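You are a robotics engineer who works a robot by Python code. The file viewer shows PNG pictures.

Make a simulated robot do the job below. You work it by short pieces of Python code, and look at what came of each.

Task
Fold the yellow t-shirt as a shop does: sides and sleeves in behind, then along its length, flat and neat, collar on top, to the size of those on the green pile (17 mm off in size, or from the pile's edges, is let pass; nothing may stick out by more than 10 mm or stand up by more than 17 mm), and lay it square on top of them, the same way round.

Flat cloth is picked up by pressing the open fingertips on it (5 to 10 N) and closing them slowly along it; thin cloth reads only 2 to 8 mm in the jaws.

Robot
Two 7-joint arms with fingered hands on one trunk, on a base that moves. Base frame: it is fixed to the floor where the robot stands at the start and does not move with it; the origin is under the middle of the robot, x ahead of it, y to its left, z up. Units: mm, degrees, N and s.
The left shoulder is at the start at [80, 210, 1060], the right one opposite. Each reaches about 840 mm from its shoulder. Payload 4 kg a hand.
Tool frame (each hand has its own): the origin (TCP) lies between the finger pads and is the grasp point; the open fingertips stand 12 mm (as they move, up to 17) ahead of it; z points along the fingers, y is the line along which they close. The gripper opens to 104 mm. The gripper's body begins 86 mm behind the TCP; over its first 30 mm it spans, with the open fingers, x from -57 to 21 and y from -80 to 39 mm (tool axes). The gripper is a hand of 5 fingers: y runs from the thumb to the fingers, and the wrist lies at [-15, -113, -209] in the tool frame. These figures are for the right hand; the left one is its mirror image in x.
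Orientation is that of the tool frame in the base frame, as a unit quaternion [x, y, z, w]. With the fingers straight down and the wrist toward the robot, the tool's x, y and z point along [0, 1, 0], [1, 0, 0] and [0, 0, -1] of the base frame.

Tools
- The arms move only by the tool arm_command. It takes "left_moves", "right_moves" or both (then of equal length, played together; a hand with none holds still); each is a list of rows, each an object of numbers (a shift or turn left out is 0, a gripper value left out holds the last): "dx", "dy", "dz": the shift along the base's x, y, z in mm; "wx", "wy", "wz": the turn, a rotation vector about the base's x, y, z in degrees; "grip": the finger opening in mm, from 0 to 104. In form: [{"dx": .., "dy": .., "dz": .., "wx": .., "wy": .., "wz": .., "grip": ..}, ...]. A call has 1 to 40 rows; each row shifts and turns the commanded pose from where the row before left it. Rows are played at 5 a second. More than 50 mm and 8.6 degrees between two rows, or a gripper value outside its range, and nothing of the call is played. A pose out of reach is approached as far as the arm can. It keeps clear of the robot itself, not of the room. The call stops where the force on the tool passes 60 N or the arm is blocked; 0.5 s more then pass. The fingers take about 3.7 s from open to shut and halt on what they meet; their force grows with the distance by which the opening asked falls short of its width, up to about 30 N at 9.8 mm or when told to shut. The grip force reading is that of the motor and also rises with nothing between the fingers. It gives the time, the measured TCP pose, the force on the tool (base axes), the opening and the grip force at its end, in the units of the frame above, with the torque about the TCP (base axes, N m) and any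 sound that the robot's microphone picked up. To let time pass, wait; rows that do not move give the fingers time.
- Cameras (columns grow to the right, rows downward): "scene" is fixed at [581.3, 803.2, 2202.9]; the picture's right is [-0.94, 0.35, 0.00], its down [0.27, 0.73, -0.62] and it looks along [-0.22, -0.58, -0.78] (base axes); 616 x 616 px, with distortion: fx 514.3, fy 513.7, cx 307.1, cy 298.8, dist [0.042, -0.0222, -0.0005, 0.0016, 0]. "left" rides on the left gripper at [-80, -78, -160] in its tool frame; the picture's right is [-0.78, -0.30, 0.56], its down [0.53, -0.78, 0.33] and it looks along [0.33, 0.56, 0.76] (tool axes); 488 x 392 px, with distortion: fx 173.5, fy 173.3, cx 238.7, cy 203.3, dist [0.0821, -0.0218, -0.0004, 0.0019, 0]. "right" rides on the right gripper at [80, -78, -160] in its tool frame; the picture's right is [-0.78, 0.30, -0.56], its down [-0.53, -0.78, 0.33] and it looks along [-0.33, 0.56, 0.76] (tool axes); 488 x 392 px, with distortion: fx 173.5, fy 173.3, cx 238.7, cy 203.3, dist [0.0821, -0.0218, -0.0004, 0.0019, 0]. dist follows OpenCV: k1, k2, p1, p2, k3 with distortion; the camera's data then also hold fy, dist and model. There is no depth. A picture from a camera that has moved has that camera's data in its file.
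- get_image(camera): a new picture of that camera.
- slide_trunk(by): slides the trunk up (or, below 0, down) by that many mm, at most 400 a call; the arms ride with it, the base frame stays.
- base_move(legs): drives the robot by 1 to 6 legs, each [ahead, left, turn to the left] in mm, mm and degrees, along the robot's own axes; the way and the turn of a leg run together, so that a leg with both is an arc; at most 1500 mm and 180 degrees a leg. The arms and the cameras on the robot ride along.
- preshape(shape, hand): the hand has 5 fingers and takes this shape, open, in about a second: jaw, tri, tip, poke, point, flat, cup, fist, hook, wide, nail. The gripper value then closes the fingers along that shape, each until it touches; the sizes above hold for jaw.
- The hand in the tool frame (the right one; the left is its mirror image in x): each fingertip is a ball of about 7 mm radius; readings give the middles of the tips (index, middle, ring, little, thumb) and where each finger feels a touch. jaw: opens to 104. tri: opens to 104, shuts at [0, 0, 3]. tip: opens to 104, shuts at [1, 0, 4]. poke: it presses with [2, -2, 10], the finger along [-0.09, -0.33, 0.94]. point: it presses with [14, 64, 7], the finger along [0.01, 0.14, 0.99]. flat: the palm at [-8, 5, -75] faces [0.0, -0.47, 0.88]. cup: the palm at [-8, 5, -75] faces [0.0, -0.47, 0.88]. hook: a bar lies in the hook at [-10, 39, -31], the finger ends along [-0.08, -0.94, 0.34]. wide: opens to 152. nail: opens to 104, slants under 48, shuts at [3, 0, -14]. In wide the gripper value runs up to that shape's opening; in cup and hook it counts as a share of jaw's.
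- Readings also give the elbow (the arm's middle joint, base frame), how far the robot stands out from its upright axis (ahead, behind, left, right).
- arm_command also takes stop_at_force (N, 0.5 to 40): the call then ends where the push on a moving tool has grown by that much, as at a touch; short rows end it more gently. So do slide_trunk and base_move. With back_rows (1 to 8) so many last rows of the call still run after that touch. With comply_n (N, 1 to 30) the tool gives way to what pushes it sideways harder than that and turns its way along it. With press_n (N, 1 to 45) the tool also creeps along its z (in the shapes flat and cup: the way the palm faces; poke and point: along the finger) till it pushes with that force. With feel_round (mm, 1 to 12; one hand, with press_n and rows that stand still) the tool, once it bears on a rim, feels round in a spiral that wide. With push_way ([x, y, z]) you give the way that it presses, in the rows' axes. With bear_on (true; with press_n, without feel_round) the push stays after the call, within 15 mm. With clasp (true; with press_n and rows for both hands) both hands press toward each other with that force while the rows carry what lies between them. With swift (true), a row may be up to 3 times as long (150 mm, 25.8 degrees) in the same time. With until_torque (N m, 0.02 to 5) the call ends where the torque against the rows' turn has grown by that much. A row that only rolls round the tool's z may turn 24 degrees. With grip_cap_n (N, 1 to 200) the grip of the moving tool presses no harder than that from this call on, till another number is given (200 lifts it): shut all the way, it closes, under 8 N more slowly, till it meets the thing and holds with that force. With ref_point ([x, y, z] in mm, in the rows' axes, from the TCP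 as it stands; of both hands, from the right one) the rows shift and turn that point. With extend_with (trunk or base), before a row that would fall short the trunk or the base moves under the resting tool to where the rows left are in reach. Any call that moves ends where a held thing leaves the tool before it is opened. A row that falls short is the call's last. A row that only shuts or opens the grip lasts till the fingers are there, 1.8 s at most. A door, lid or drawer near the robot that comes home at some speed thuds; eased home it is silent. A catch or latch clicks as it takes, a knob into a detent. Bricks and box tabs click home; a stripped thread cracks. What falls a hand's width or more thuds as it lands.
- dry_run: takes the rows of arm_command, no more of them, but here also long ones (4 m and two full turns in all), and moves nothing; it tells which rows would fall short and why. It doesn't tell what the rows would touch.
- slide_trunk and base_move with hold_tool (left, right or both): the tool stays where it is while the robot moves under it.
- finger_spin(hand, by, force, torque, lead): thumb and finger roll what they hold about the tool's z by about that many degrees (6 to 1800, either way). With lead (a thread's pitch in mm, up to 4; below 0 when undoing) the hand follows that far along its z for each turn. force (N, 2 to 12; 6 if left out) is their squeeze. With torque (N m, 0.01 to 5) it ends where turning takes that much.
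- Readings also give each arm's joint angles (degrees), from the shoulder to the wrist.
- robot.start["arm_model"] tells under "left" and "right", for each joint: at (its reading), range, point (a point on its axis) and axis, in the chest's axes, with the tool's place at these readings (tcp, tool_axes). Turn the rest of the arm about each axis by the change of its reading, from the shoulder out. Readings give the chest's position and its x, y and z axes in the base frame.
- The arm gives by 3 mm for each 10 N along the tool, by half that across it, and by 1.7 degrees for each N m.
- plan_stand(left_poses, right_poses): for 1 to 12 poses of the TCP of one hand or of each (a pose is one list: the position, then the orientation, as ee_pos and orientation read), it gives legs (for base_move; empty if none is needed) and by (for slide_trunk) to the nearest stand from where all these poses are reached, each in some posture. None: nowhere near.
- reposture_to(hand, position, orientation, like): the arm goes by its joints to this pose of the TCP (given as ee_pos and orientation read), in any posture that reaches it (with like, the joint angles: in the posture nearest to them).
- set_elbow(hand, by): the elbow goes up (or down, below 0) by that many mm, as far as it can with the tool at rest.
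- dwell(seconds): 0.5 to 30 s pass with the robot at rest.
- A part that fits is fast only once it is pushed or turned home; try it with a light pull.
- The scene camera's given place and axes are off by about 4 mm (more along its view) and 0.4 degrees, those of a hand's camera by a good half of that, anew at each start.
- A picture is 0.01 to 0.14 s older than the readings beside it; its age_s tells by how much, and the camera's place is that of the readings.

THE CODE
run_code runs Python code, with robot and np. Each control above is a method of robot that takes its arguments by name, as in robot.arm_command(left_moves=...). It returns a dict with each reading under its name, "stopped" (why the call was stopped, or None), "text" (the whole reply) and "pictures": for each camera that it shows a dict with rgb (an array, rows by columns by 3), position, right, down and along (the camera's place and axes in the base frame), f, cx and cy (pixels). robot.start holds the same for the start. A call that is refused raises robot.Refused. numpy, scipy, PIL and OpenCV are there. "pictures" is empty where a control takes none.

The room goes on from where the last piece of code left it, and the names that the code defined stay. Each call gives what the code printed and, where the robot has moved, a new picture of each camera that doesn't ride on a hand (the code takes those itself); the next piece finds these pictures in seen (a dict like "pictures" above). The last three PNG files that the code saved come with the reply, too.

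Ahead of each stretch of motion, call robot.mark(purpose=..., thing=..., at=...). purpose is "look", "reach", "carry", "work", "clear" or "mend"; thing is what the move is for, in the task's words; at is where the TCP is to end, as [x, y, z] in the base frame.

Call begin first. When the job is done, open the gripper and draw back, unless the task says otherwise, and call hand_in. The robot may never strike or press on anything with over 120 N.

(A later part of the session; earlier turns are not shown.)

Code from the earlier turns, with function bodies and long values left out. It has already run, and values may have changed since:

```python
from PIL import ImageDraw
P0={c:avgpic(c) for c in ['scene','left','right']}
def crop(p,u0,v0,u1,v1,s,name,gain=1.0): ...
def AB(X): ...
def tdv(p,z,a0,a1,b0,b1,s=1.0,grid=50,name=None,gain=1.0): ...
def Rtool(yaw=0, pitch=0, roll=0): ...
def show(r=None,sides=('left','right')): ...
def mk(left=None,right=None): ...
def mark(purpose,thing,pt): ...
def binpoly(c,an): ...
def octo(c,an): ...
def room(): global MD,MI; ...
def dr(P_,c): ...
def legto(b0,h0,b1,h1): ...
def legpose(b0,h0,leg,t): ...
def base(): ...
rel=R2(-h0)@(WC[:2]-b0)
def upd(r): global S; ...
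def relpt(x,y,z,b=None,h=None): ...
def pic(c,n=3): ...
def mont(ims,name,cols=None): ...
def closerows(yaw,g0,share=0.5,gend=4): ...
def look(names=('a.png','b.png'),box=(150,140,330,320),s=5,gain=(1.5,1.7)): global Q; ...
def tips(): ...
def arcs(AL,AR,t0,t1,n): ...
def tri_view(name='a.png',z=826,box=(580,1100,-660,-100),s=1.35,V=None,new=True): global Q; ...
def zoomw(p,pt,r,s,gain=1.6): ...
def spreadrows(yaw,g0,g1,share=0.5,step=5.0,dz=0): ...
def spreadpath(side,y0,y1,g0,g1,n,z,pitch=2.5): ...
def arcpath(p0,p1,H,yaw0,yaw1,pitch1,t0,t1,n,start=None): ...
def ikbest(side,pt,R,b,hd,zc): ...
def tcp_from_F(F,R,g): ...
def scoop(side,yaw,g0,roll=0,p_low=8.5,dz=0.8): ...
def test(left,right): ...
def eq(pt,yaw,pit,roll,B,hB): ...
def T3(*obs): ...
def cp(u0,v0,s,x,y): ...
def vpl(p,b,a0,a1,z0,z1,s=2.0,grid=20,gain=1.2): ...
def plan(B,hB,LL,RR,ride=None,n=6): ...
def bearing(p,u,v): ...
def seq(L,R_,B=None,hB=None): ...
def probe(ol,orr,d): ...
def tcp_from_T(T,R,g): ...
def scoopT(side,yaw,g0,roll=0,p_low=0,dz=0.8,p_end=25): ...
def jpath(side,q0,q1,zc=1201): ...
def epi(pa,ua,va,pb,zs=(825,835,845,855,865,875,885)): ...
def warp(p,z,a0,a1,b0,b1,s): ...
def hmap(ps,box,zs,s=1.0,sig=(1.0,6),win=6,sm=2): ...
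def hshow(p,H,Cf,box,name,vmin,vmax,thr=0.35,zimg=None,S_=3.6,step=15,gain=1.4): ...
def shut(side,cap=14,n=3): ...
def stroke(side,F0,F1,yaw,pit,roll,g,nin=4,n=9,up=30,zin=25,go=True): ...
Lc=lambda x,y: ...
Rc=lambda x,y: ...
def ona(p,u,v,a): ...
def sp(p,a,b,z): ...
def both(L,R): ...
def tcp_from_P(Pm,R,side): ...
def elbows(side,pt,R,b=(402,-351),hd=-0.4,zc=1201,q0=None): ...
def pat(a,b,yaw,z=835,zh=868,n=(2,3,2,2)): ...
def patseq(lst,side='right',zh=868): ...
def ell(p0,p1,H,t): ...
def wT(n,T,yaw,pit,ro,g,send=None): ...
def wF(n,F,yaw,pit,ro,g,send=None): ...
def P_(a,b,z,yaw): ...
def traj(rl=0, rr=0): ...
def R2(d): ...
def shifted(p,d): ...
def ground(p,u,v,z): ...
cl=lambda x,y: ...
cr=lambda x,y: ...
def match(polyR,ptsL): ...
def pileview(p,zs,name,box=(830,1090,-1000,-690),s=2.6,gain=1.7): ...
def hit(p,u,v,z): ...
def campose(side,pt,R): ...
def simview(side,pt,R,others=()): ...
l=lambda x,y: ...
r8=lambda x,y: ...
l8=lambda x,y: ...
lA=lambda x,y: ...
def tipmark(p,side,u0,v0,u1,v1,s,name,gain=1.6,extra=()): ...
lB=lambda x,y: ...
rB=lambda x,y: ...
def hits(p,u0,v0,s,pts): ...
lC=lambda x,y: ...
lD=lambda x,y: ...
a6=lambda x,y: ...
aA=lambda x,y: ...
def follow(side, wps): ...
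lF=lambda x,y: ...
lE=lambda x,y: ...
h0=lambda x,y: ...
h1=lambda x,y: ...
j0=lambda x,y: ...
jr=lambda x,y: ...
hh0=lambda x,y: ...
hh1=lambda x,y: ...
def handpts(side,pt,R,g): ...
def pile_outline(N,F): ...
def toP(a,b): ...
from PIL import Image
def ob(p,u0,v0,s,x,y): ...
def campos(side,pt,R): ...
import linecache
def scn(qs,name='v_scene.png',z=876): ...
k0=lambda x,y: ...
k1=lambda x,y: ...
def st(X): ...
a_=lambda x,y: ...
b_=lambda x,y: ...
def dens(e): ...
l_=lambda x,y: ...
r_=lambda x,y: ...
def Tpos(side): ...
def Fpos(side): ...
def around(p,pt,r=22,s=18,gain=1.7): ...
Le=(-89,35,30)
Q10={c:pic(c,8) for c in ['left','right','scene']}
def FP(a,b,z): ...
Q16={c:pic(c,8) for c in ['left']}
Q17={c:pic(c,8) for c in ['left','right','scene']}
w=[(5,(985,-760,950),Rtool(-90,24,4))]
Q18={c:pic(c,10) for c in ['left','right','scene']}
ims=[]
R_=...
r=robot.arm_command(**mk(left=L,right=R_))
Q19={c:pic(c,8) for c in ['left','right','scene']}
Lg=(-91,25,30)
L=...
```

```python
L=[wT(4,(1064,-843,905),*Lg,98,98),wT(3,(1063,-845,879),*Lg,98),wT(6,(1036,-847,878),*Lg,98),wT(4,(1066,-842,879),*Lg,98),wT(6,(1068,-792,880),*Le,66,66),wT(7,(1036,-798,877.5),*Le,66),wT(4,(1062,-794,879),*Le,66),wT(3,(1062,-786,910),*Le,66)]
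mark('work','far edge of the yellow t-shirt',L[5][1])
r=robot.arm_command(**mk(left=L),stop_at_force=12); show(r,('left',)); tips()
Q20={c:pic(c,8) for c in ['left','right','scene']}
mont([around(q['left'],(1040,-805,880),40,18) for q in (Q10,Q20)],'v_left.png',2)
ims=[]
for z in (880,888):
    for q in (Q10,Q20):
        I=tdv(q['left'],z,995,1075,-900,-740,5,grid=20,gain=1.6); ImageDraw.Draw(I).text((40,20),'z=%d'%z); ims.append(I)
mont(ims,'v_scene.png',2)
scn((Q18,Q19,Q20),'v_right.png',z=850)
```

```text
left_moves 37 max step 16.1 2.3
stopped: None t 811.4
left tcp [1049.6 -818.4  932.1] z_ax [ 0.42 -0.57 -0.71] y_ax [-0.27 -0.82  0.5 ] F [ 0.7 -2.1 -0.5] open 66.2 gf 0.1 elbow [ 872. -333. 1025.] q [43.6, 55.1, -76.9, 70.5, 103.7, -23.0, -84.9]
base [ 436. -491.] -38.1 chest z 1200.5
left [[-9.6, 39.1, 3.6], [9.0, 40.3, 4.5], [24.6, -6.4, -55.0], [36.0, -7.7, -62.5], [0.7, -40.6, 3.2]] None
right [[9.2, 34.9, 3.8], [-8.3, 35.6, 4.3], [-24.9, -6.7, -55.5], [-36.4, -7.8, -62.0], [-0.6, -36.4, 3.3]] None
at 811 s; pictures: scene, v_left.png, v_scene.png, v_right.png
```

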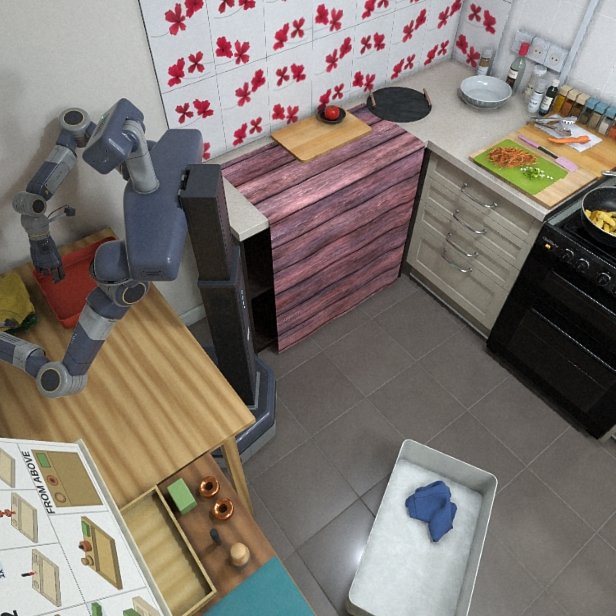

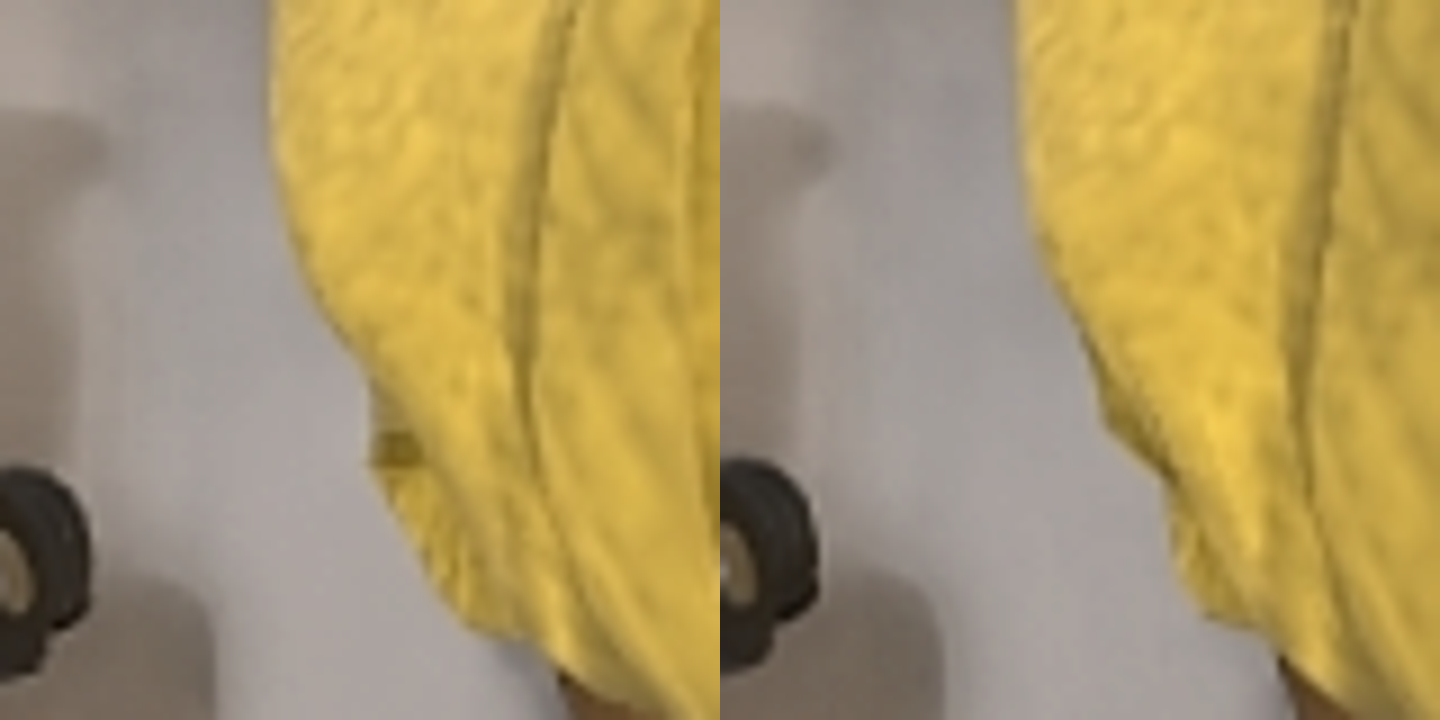

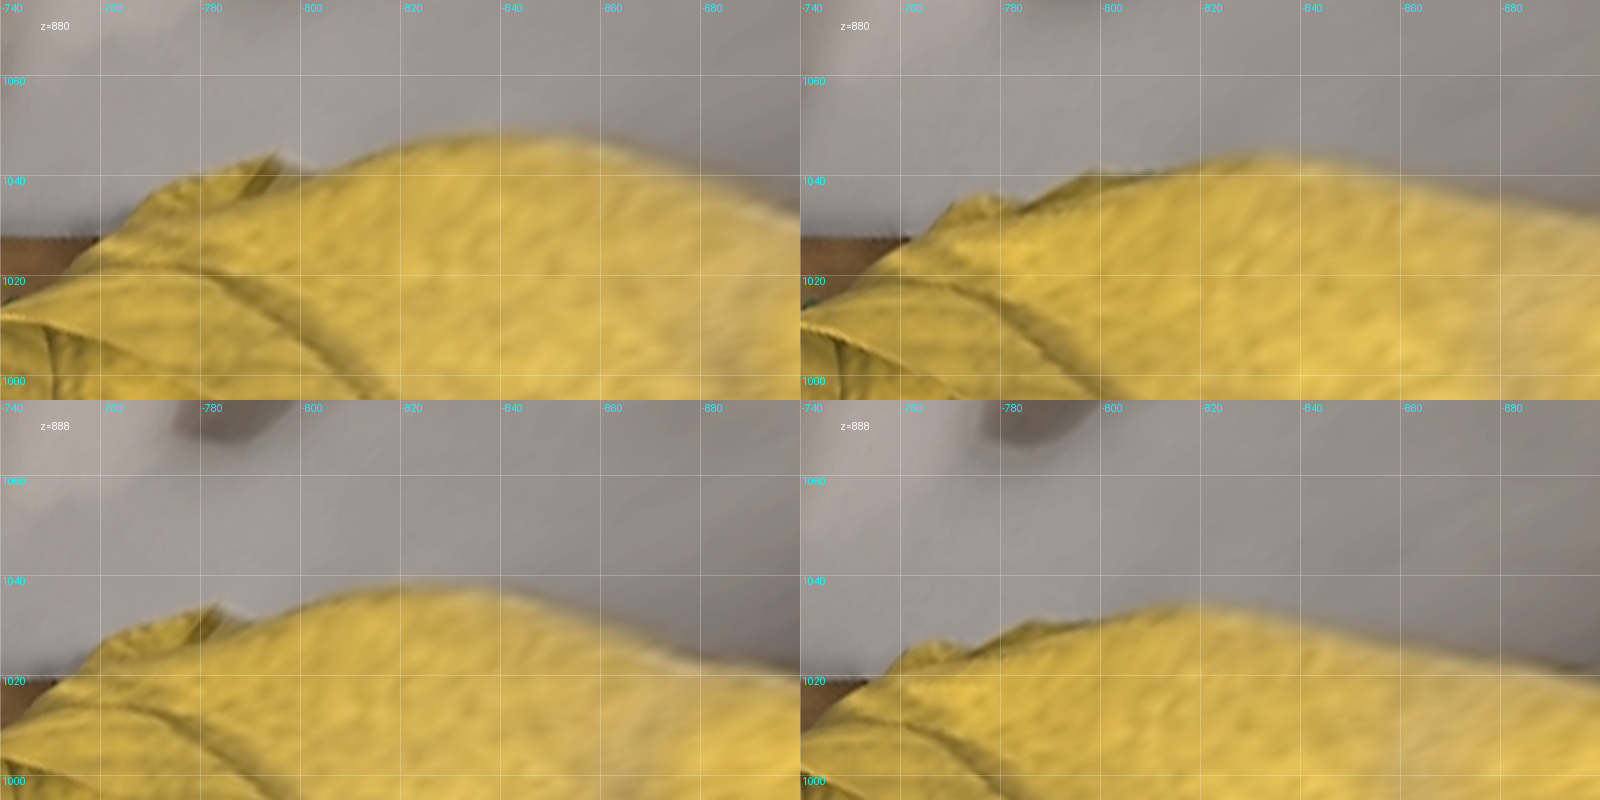

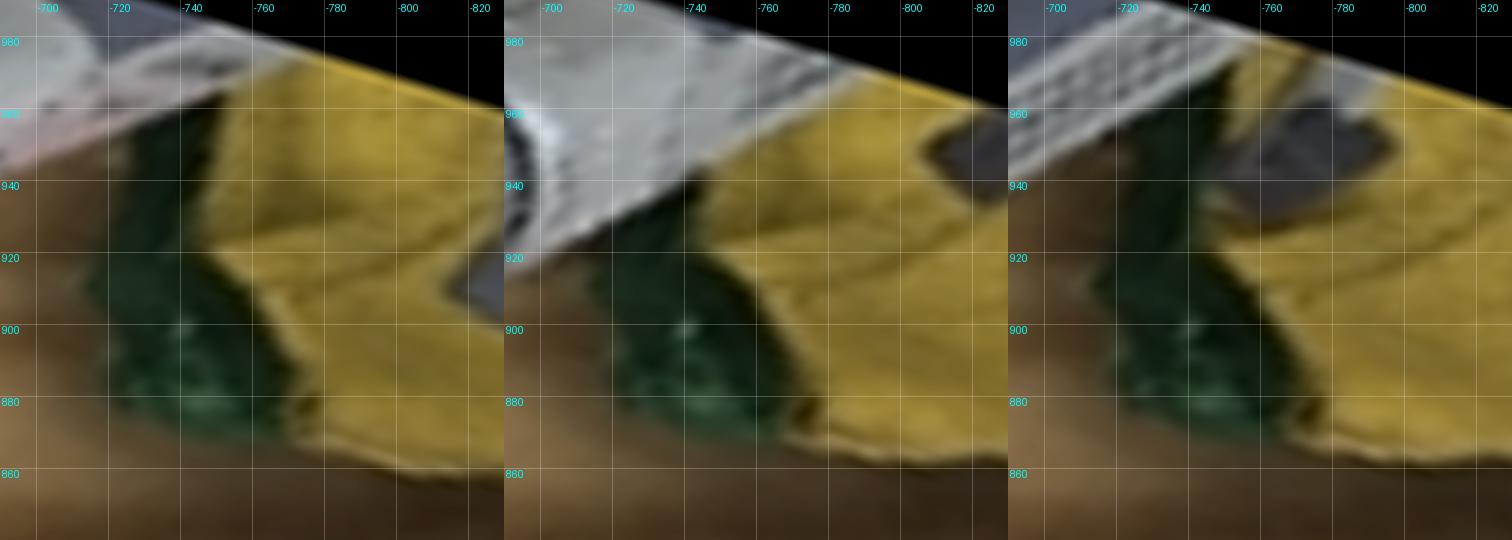

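```python
w=[(4,(1012,-815,952),Rtool(-90,26,10),56),(3,(965,-765,955),Rtool(-90,24,3))]
k=mk(left=w)
mark('clear','yellow t-shirt',w[-1][1])
r=robot.arm_command(left_moves=k['left_moves'][:4]); upd(r)
Q21={c:pic(c,10) for c in ['left']}
r=robot.arm_command(left_moves=k['left_moves'][4:]); show(r,('left',))
Q22={c:pic(c,10) for c in ['left','right','scene']}
print(AB(Q21['left']['position']).round(),AB(Q22['left']['position']).round())
crop(Q21['left'],230,80,488,350,4,'v_left.png',1.7)
box=(830,1070,-990,-710)
H,Cf=hmap([Q21['left'],Q22['left'],Q20['left']],box,np.arange(855,920,1.0),win=5)
hshow(Q21['left'],H,Cf,box,'v_scene.png',855,910,zimg=888,S_=3.2,step=15)
ims=[]
for z in (874,882,890):
    for q in (Q21,Q22):
        I=tdv(q['left'],z,990,1065,-980,-740,3.4,grid=20,gain=1.6); ImageDraw.Draw(I).text((40,20),'z=%d'%z); ims.append(I)
for z in (870,885):
    for p in (Q22['left'],Q22['scene']):
        I=tdv(p,z,820,895,-980,-740,3.4,grid=20,gain=1.6); ImageDraw.Draw(I).text((40,20),'z=%d'%z); ims.append(I)
mont(ims,'v_right.png',2)
```

```text
left_moves 7 max step 29.0 5.5
stopped: None t 813.7
left tcp [ 964.6 -765.7  954.8] z_ax [ 0.05 -0.41 -0.91] y_ax [-0.02 -0.91  0.41] F [ 0.8 -1.2 -1.6] open 55.4 gf 0.0 elbow [ 904. -282. 1113.] q [53.2, 73.0, -92.8, 88.2, 99.0, -29.0, -33.8]
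base [ 436. -491.] -38.1 chest z 1199.8
[ 915. -680. 1047.] [ 879. -635. 1066.]
at 814 s; pictures: scene, v_left.png, v_scene.png, v_right.png
```

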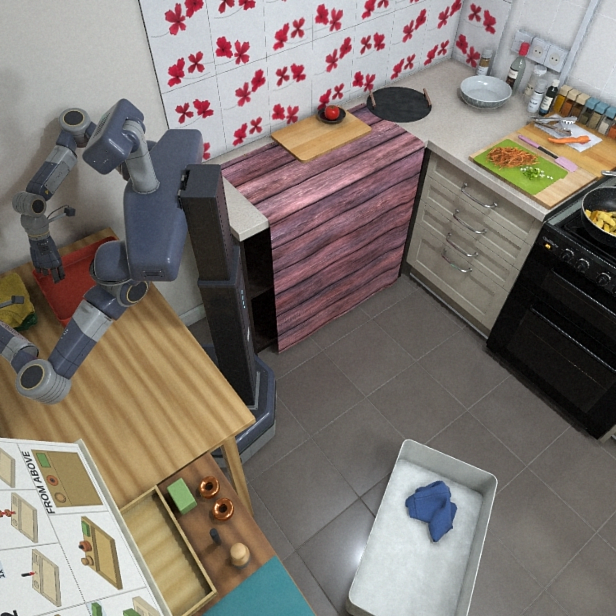

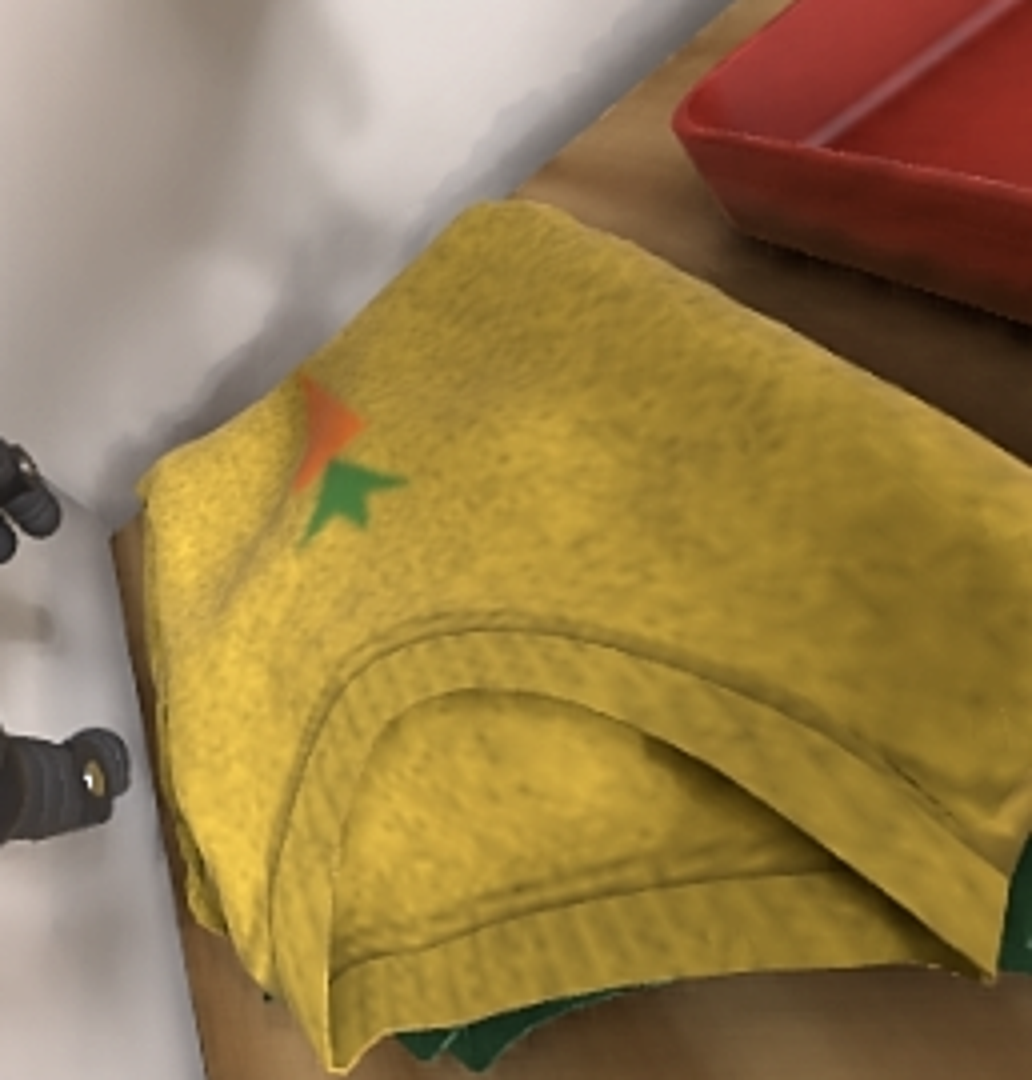

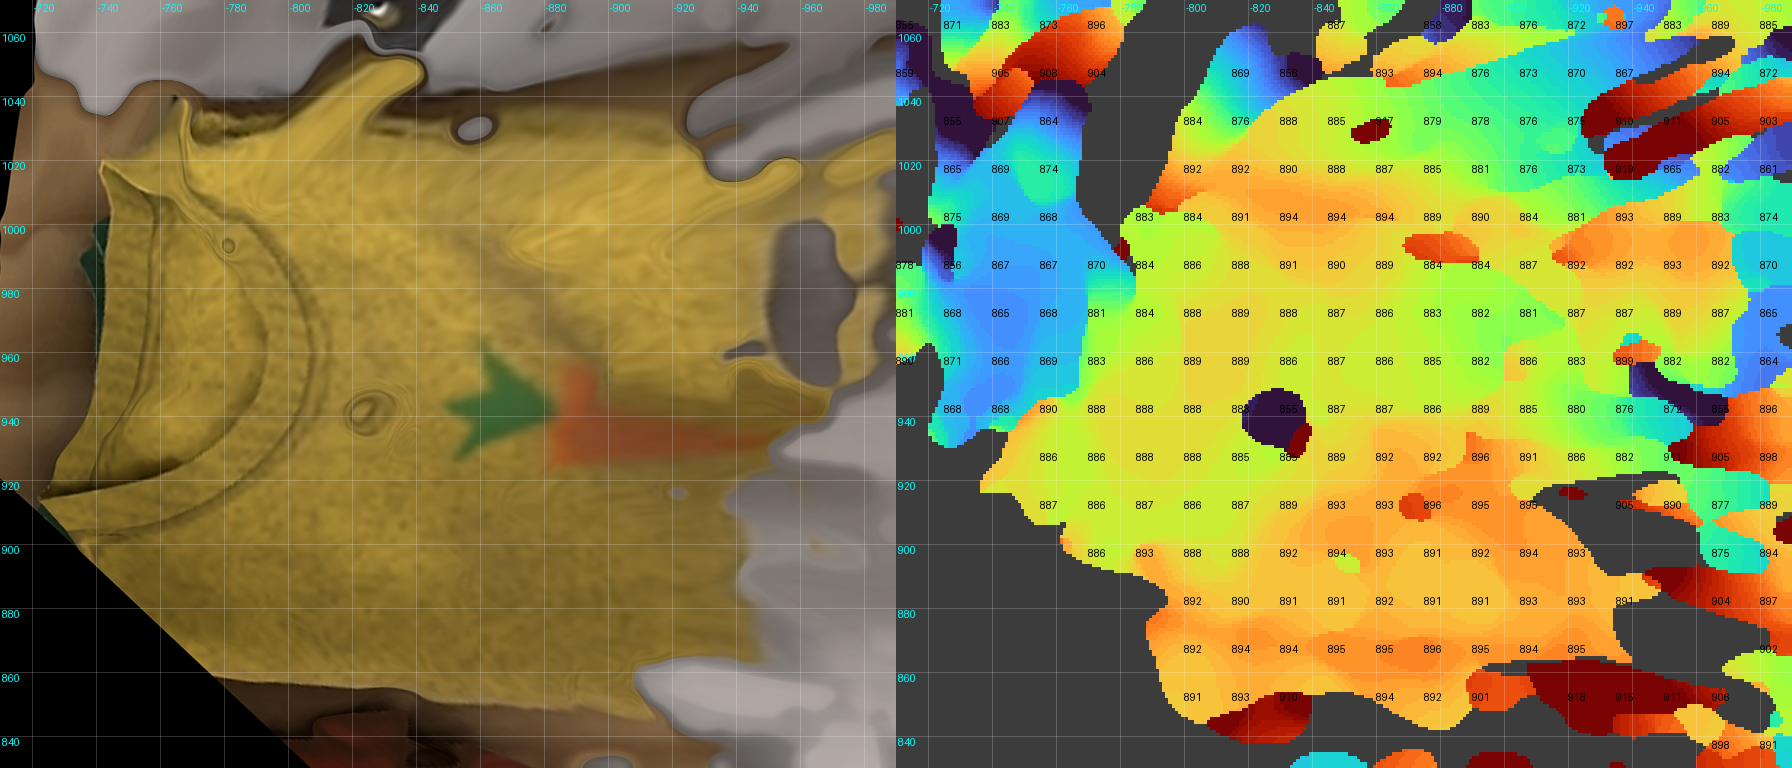

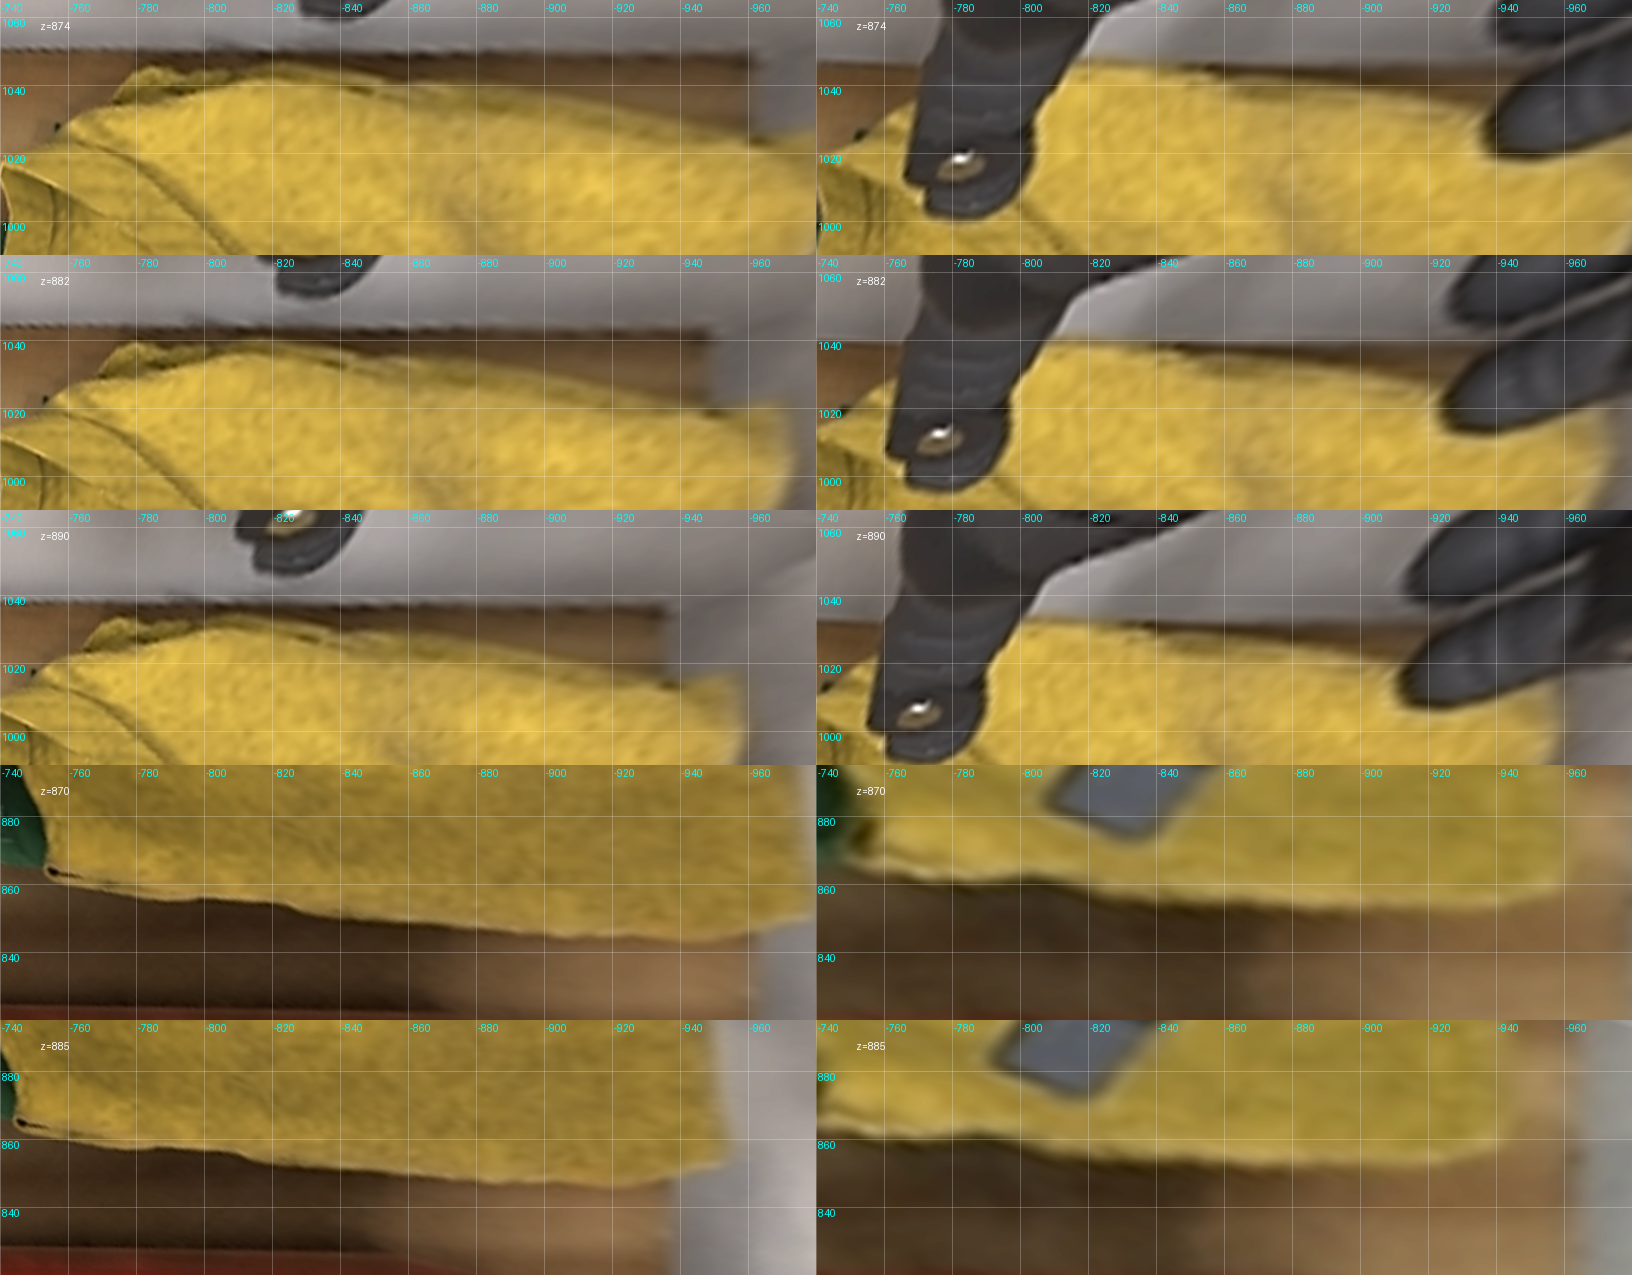

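```python
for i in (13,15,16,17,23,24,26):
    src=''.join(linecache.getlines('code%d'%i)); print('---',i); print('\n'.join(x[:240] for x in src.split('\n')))
print(rel)
Sn=pic('scene',4)
mont([tdv(q,205,-400,1100,-800,700,0.6,grid=100,gain=1.2) for q in (P0['scene'],Sn)],'v_scene.png',2)
im0=Image.fromarray(P0['scene']['rgb']).resize((1000,1000),Image.BICUBIC); im0.save('v_left.png')
```

```text
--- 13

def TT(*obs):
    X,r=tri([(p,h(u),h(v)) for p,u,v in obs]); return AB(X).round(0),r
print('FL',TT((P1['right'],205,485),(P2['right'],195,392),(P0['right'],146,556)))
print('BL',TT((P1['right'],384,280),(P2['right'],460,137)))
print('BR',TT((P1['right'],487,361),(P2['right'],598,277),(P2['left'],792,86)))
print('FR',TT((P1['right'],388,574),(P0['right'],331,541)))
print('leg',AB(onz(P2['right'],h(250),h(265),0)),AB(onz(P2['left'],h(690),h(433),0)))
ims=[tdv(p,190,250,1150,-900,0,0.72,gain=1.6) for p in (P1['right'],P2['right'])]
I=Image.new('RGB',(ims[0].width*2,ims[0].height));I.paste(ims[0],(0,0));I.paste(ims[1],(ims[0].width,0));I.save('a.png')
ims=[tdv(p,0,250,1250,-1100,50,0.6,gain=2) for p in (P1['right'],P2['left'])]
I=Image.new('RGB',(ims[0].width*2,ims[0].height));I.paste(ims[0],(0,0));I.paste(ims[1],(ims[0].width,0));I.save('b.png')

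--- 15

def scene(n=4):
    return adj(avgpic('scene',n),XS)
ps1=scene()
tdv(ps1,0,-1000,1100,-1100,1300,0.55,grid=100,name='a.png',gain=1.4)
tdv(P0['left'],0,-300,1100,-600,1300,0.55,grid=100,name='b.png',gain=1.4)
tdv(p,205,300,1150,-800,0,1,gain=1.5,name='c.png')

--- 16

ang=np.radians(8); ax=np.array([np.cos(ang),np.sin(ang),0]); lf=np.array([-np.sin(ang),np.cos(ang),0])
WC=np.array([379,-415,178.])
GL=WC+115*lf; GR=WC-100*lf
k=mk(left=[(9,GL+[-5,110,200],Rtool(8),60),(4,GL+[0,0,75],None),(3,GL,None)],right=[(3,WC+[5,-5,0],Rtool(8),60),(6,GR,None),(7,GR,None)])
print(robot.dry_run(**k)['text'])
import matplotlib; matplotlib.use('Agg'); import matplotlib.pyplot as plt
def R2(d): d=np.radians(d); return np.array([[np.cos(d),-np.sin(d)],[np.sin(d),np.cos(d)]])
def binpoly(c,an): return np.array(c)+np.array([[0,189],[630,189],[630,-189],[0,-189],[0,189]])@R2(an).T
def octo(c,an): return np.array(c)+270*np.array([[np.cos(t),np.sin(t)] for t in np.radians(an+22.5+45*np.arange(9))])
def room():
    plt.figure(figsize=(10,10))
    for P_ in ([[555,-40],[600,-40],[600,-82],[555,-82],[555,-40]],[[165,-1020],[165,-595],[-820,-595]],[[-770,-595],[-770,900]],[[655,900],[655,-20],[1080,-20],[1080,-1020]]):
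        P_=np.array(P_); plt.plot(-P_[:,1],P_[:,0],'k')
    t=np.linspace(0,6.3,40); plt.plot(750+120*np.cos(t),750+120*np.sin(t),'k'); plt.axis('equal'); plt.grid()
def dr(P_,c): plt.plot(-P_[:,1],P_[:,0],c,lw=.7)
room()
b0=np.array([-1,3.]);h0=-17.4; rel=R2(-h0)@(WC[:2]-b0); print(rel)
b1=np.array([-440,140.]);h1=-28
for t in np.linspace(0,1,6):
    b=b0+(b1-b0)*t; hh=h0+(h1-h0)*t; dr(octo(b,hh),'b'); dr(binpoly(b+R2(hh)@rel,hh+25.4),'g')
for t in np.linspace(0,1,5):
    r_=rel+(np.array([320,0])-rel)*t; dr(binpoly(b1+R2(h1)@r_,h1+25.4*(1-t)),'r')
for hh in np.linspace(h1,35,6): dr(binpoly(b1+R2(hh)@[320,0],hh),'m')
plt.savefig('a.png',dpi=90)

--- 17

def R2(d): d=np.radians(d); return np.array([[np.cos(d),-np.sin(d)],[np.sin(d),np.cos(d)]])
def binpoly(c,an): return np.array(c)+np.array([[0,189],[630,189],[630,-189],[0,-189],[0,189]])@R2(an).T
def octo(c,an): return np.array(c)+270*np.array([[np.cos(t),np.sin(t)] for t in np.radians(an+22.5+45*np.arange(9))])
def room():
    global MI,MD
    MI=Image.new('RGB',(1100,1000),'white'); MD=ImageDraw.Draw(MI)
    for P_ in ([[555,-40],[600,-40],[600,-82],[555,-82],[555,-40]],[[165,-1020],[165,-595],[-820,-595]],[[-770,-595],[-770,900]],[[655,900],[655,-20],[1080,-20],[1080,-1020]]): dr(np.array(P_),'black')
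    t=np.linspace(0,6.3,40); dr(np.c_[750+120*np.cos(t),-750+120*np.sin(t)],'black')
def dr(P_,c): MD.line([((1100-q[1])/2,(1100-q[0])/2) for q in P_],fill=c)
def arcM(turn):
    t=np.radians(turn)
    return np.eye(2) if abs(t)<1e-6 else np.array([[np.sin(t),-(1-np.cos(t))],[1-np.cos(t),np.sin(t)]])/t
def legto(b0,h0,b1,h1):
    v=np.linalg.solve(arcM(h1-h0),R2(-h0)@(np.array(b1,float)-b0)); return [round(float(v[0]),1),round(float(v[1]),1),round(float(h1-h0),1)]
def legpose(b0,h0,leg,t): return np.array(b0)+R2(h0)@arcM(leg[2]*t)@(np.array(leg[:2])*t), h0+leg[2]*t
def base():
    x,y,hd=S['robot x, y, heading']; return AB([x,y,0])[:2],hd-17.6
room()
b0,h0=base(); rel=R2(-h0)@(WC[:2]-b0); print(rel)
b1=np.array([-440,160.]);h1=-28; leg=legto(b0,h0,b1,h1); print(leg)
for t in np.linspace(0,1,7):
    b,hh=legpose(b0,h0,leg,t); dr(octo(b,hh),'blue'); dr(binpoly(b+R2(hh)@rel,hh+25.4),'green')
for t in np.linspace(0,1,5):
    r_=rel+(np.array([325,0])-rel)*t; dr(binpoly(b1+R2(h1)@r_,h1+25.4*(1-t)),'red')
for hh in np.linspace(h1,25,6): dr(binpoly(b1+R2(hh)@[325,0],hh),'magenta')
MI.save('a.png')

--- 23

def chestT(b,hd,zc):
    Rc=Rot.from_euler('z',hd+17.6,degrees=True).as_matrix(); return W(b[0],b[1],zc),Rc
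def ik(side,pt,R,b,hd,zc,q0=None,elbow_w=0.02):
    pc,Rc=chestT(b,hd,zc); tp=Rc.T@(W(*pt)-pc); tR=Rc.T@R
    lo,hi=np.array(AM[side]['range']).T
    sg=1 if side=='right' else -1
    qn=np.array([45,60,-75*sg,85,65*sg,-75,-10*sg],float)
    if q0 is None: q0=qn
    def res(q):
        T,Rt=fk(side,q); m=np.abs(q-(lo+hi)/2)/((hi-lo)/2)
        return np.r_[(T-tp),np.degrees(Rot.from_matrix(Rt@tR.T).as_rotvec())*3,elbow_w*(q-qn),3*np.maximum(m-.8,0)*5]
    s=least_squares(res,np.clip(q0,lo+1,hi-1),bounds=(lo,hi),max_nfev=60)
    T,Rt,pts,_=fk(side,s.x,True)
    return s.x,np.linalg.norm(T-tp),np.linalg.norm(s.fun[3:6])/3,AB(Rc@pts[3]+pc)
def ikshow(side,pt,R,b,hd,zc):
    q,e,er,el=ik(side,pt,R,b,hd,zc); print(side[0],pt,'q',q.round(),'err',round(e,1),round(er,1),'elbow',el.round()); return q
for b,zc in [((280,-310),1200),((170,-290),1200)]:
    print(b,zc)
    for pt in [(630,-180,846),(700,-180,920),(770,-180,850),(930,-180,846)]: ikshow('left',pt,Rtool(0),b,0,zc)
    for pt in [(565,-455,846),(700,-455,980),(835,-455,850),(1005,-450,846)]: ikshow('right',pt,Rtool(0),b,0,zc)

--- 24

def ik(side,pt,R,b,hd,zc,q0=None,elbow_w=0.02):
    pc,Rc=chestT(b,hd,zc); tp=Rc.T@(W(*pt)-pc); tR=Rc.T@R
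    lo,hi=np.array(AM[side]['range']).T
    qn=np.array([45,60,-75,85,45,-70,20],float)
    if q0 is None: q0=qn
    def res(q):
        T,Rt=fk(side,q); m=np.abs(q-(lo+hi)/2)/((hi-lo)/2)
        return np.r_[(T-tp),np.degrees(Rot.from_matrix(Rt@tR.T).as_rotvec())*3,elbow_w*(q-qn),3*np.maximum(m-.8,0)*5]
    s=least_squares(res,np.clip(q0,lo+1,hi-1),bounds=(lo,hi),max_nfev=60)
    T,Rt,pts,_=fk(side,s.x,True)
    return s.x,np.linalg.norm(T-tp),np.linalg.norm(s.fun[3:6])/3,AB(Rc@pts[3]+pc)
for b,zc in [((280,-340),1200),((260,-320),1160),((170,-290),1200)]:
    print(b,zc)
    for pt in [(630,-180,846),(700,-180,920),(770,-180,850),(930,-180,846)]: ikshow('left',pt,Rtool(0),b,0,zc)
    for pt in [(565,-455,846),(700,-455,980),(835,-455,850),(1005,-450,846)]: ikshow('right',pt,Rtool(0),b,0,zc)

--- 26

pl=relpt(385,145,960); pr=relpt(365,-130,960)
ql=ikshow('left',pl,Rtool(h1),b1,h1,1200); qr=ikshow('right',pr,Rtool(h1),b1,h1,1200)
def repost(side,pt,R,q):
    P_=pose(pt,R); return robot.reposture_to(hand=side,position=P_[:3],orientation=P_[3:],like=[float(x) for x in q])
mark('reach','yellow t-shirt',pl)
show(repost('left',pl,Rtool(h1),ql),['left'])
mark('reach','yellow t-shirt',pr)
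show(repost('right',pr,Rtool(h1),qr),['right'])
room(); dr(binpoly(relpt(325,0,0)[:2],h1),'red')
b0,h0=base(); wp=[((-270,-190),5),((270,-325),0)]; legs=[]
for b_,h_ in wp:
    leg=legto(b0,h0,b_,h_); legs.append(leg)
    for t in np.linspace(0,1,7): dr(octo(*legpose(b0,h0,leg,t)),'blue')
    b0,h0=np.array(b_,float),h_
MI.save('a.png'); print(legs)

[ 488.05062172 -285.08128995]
at 814 s; pictures: v_scene.png, v_left.png
```

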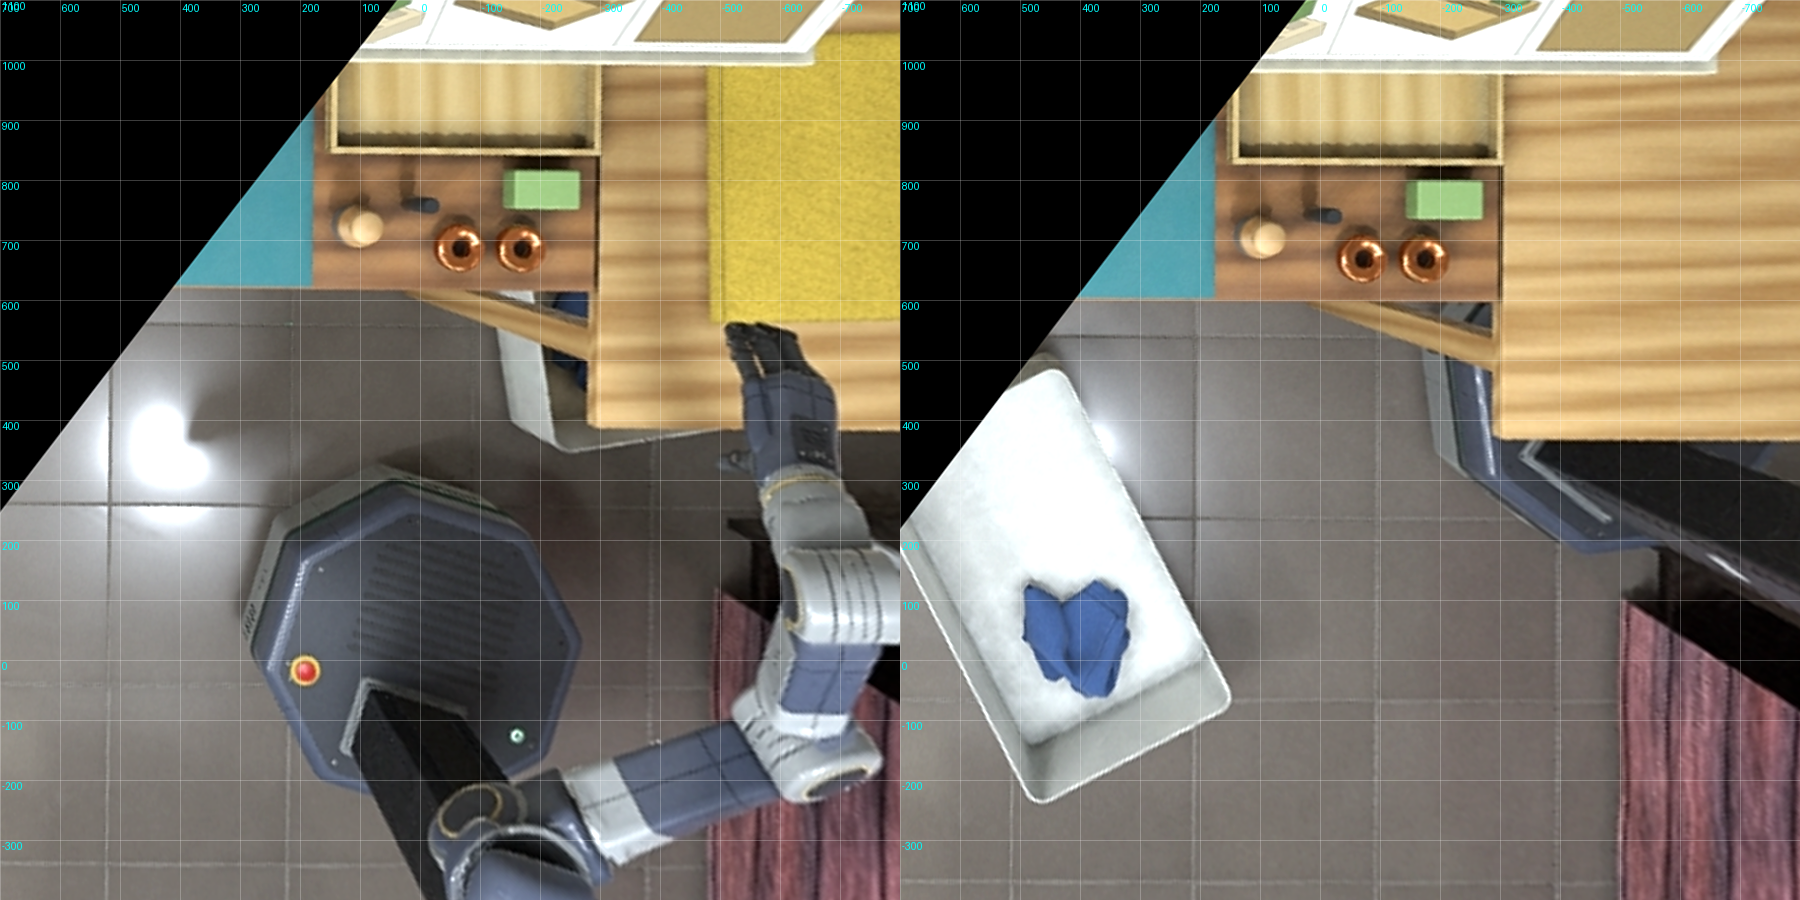

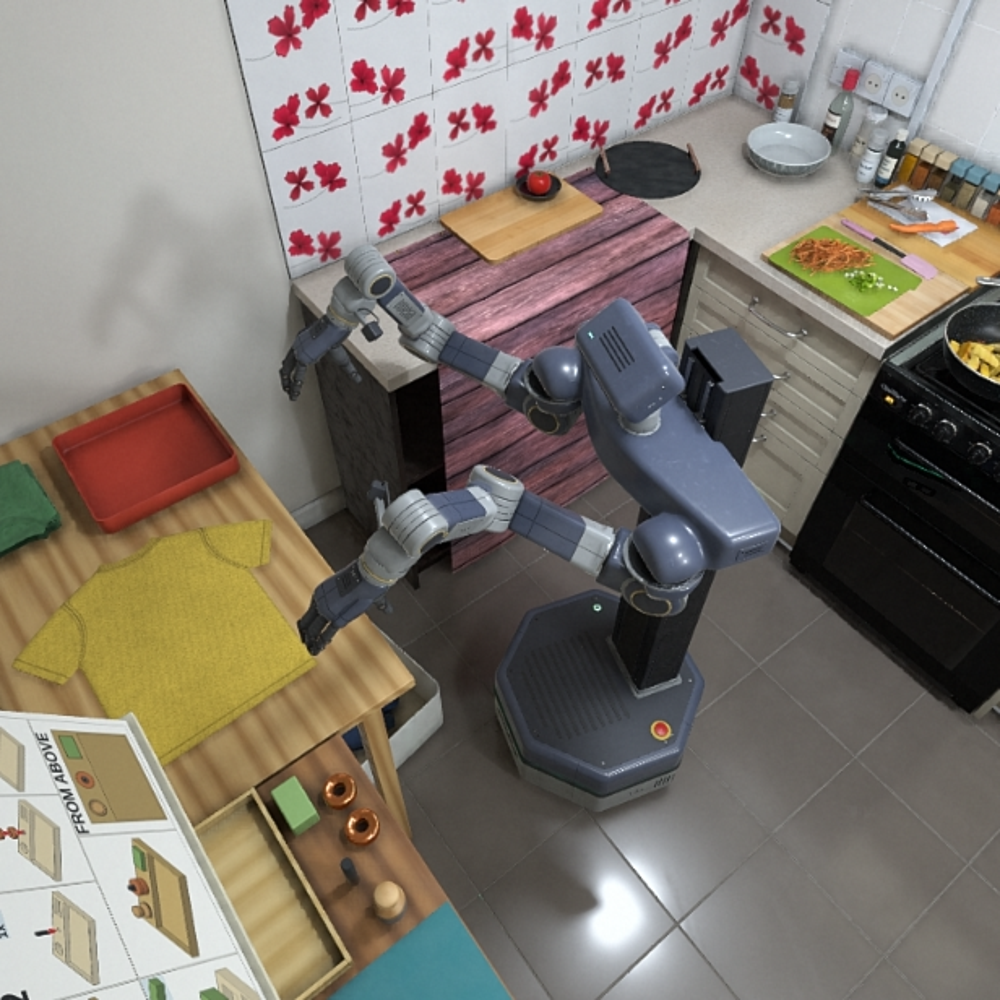

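```python
b0,h0=base()
pl=relpt(400,160,975)
L=[(9,pl,Rtool(h0,0,0))]
follow('left',L); test(L,None)
room(); dr(binpoly((-157,309),27.2),'red')
wp=[((402,-351),0),((268,-305),0),((-270,-185),5),((-449,159),27)]; legs=[]
for b_,h_ in wp:
    leg=legto(b0,h0,b_,h_); legs.append(leg)
    for t in np.linspace(0,1,6): dr(octo(*legpose(b0,h0,leg,t)),'blue')
    b0,h0=np.array(b_,float),h_
MI.save('v_scene.png'); print(legs)
```

```text
left q [ 56.  74. -87. 131.  44. -91.  69.] elbow/wrist end (array([ 895., -265., 1114.]), array([ 769., -530., 1184.])) min b elbow -275.0 min z 1104.0
left_moves 9 max step 26.8 6.4
every row is in reach

[[-79.0, 123.1, 38.1], [-134.0, 46.0, 0.0], [-532.4, 143.4, 5.0], [-77.7, 382.4, 22.0]]
at 814 s; pictures: scene, v_scene.png
```

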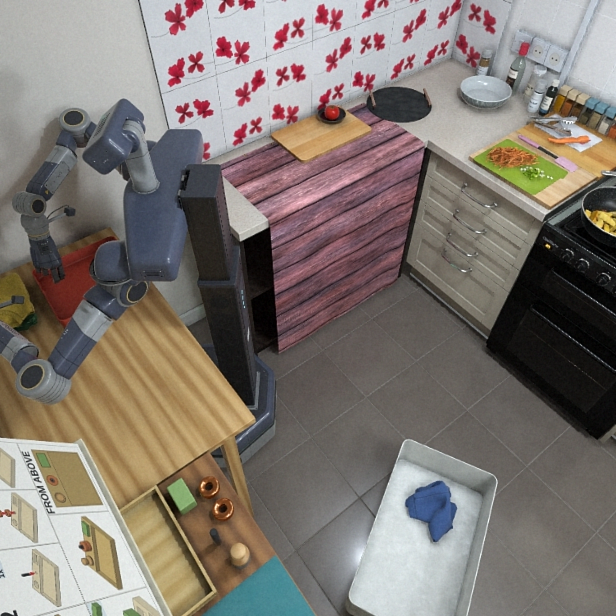

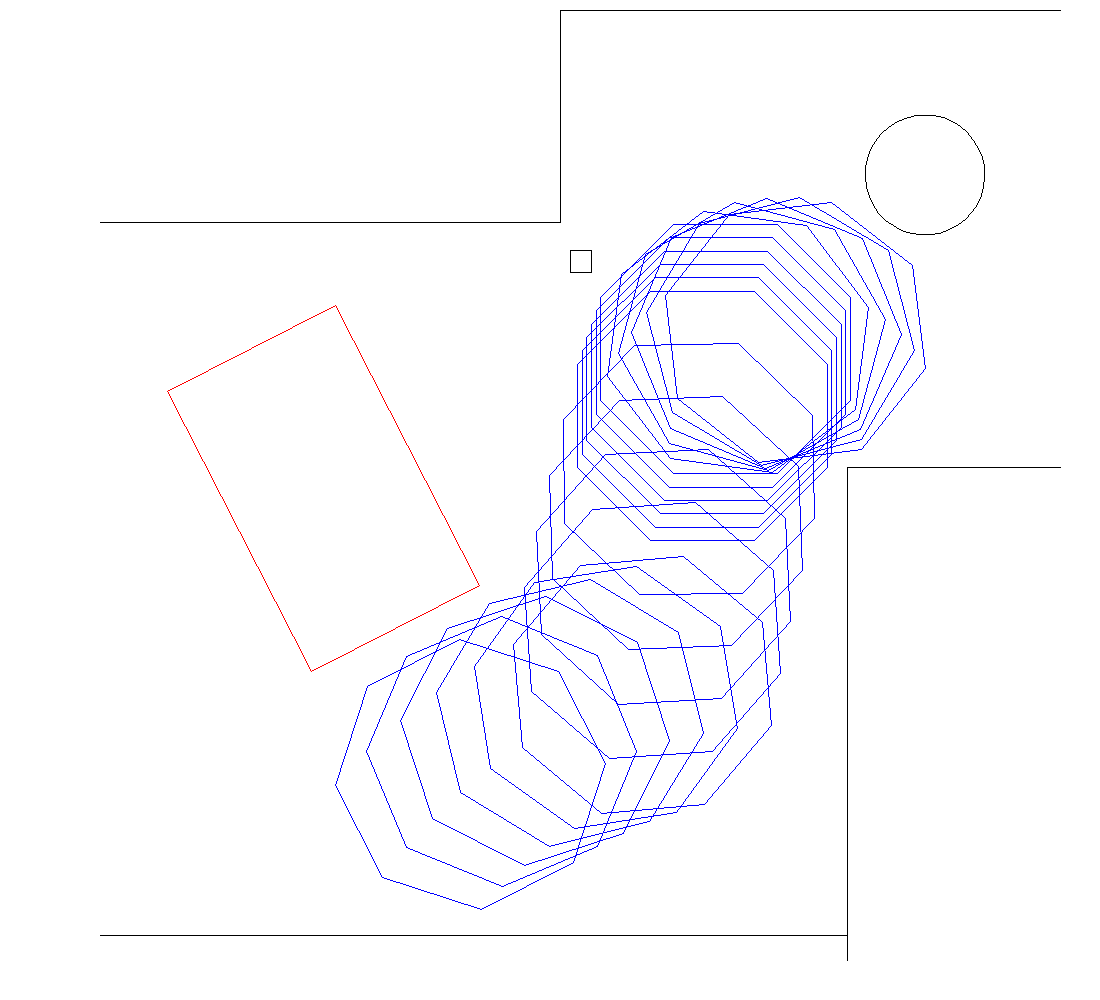

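```python
mark('clear','yellow t-shirt',pl)
r=robot.arm_command(**mk(left=L)); show(r,('left',))
Q23={c:pic(c,8) for c in ['left','scene']}
b0,h0=base(); legs=[legto(b0,h0,(402,-351),0)]
mark('reach','laundry bin, to put it back',relpt(400,160,975,(402,-351),0))
r=robot.base_move(legs=legs); show(r); print([x for x in r['text'].split('\n') if 'sound' in x or 'bump' in x or 'short' in x])
Q24={c:pic(c,6) for c in ['left','right','scene']}
crop(Q24['scene'],0,255,110,365,8,'v_scene.png',1.3)
crop(Q23['left'],200,60,488,330,4,'v_left.png',1.6)
```

```text
left_moves 9 max step 26.8 6.4
stopped: None t 816.8
left tcp [ 849.6 -610.6  974.1] z_ax [-0.01  0.   -1.  ] y_ax [ 0.79 -0.62 -0.01] F [-1.  -1.7 -0.3] open 55.4 gf 0.0 elbow [ 907. -263. 1159.] q [56.7, 82.1, -91.1, 132.5, 47.9, -85.0, 75.7]
base [ 436. -491.] -38.1 chest z 1199.9
stopped: None t 819.2
left tcp [ 798.8 -181.9  974.3] z_ax [-0.01 -0.   -1.  ] y_ax [ 1.    0.02 -0.01] F [-1.1 -0.3 -0.4] open 55.4 gf 0.2 elbow [ 621.  124. 1159.] q [56.5, 82.1, -91.0, 132.4, 48.0, -85.1, 75.7]
right tcp [ 832.7 -386.1  964.3] z_ax [ 0.35 -0.21 -0.91] y_ax [-0.48  0.8  -0.37] F [ 0.1 -0.9 -0.7] open 55.4 gf 0.1 elbow [ 743. -705. 1271.] q [27.7, 103.0, -101.1, 99.1, -71.1, 60.5, 120.9]
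base [ 406. -348.] 1.2 chest z 1199.9
[]
at 819 s; pictures: scene, v_scene.png, v_left.png
```

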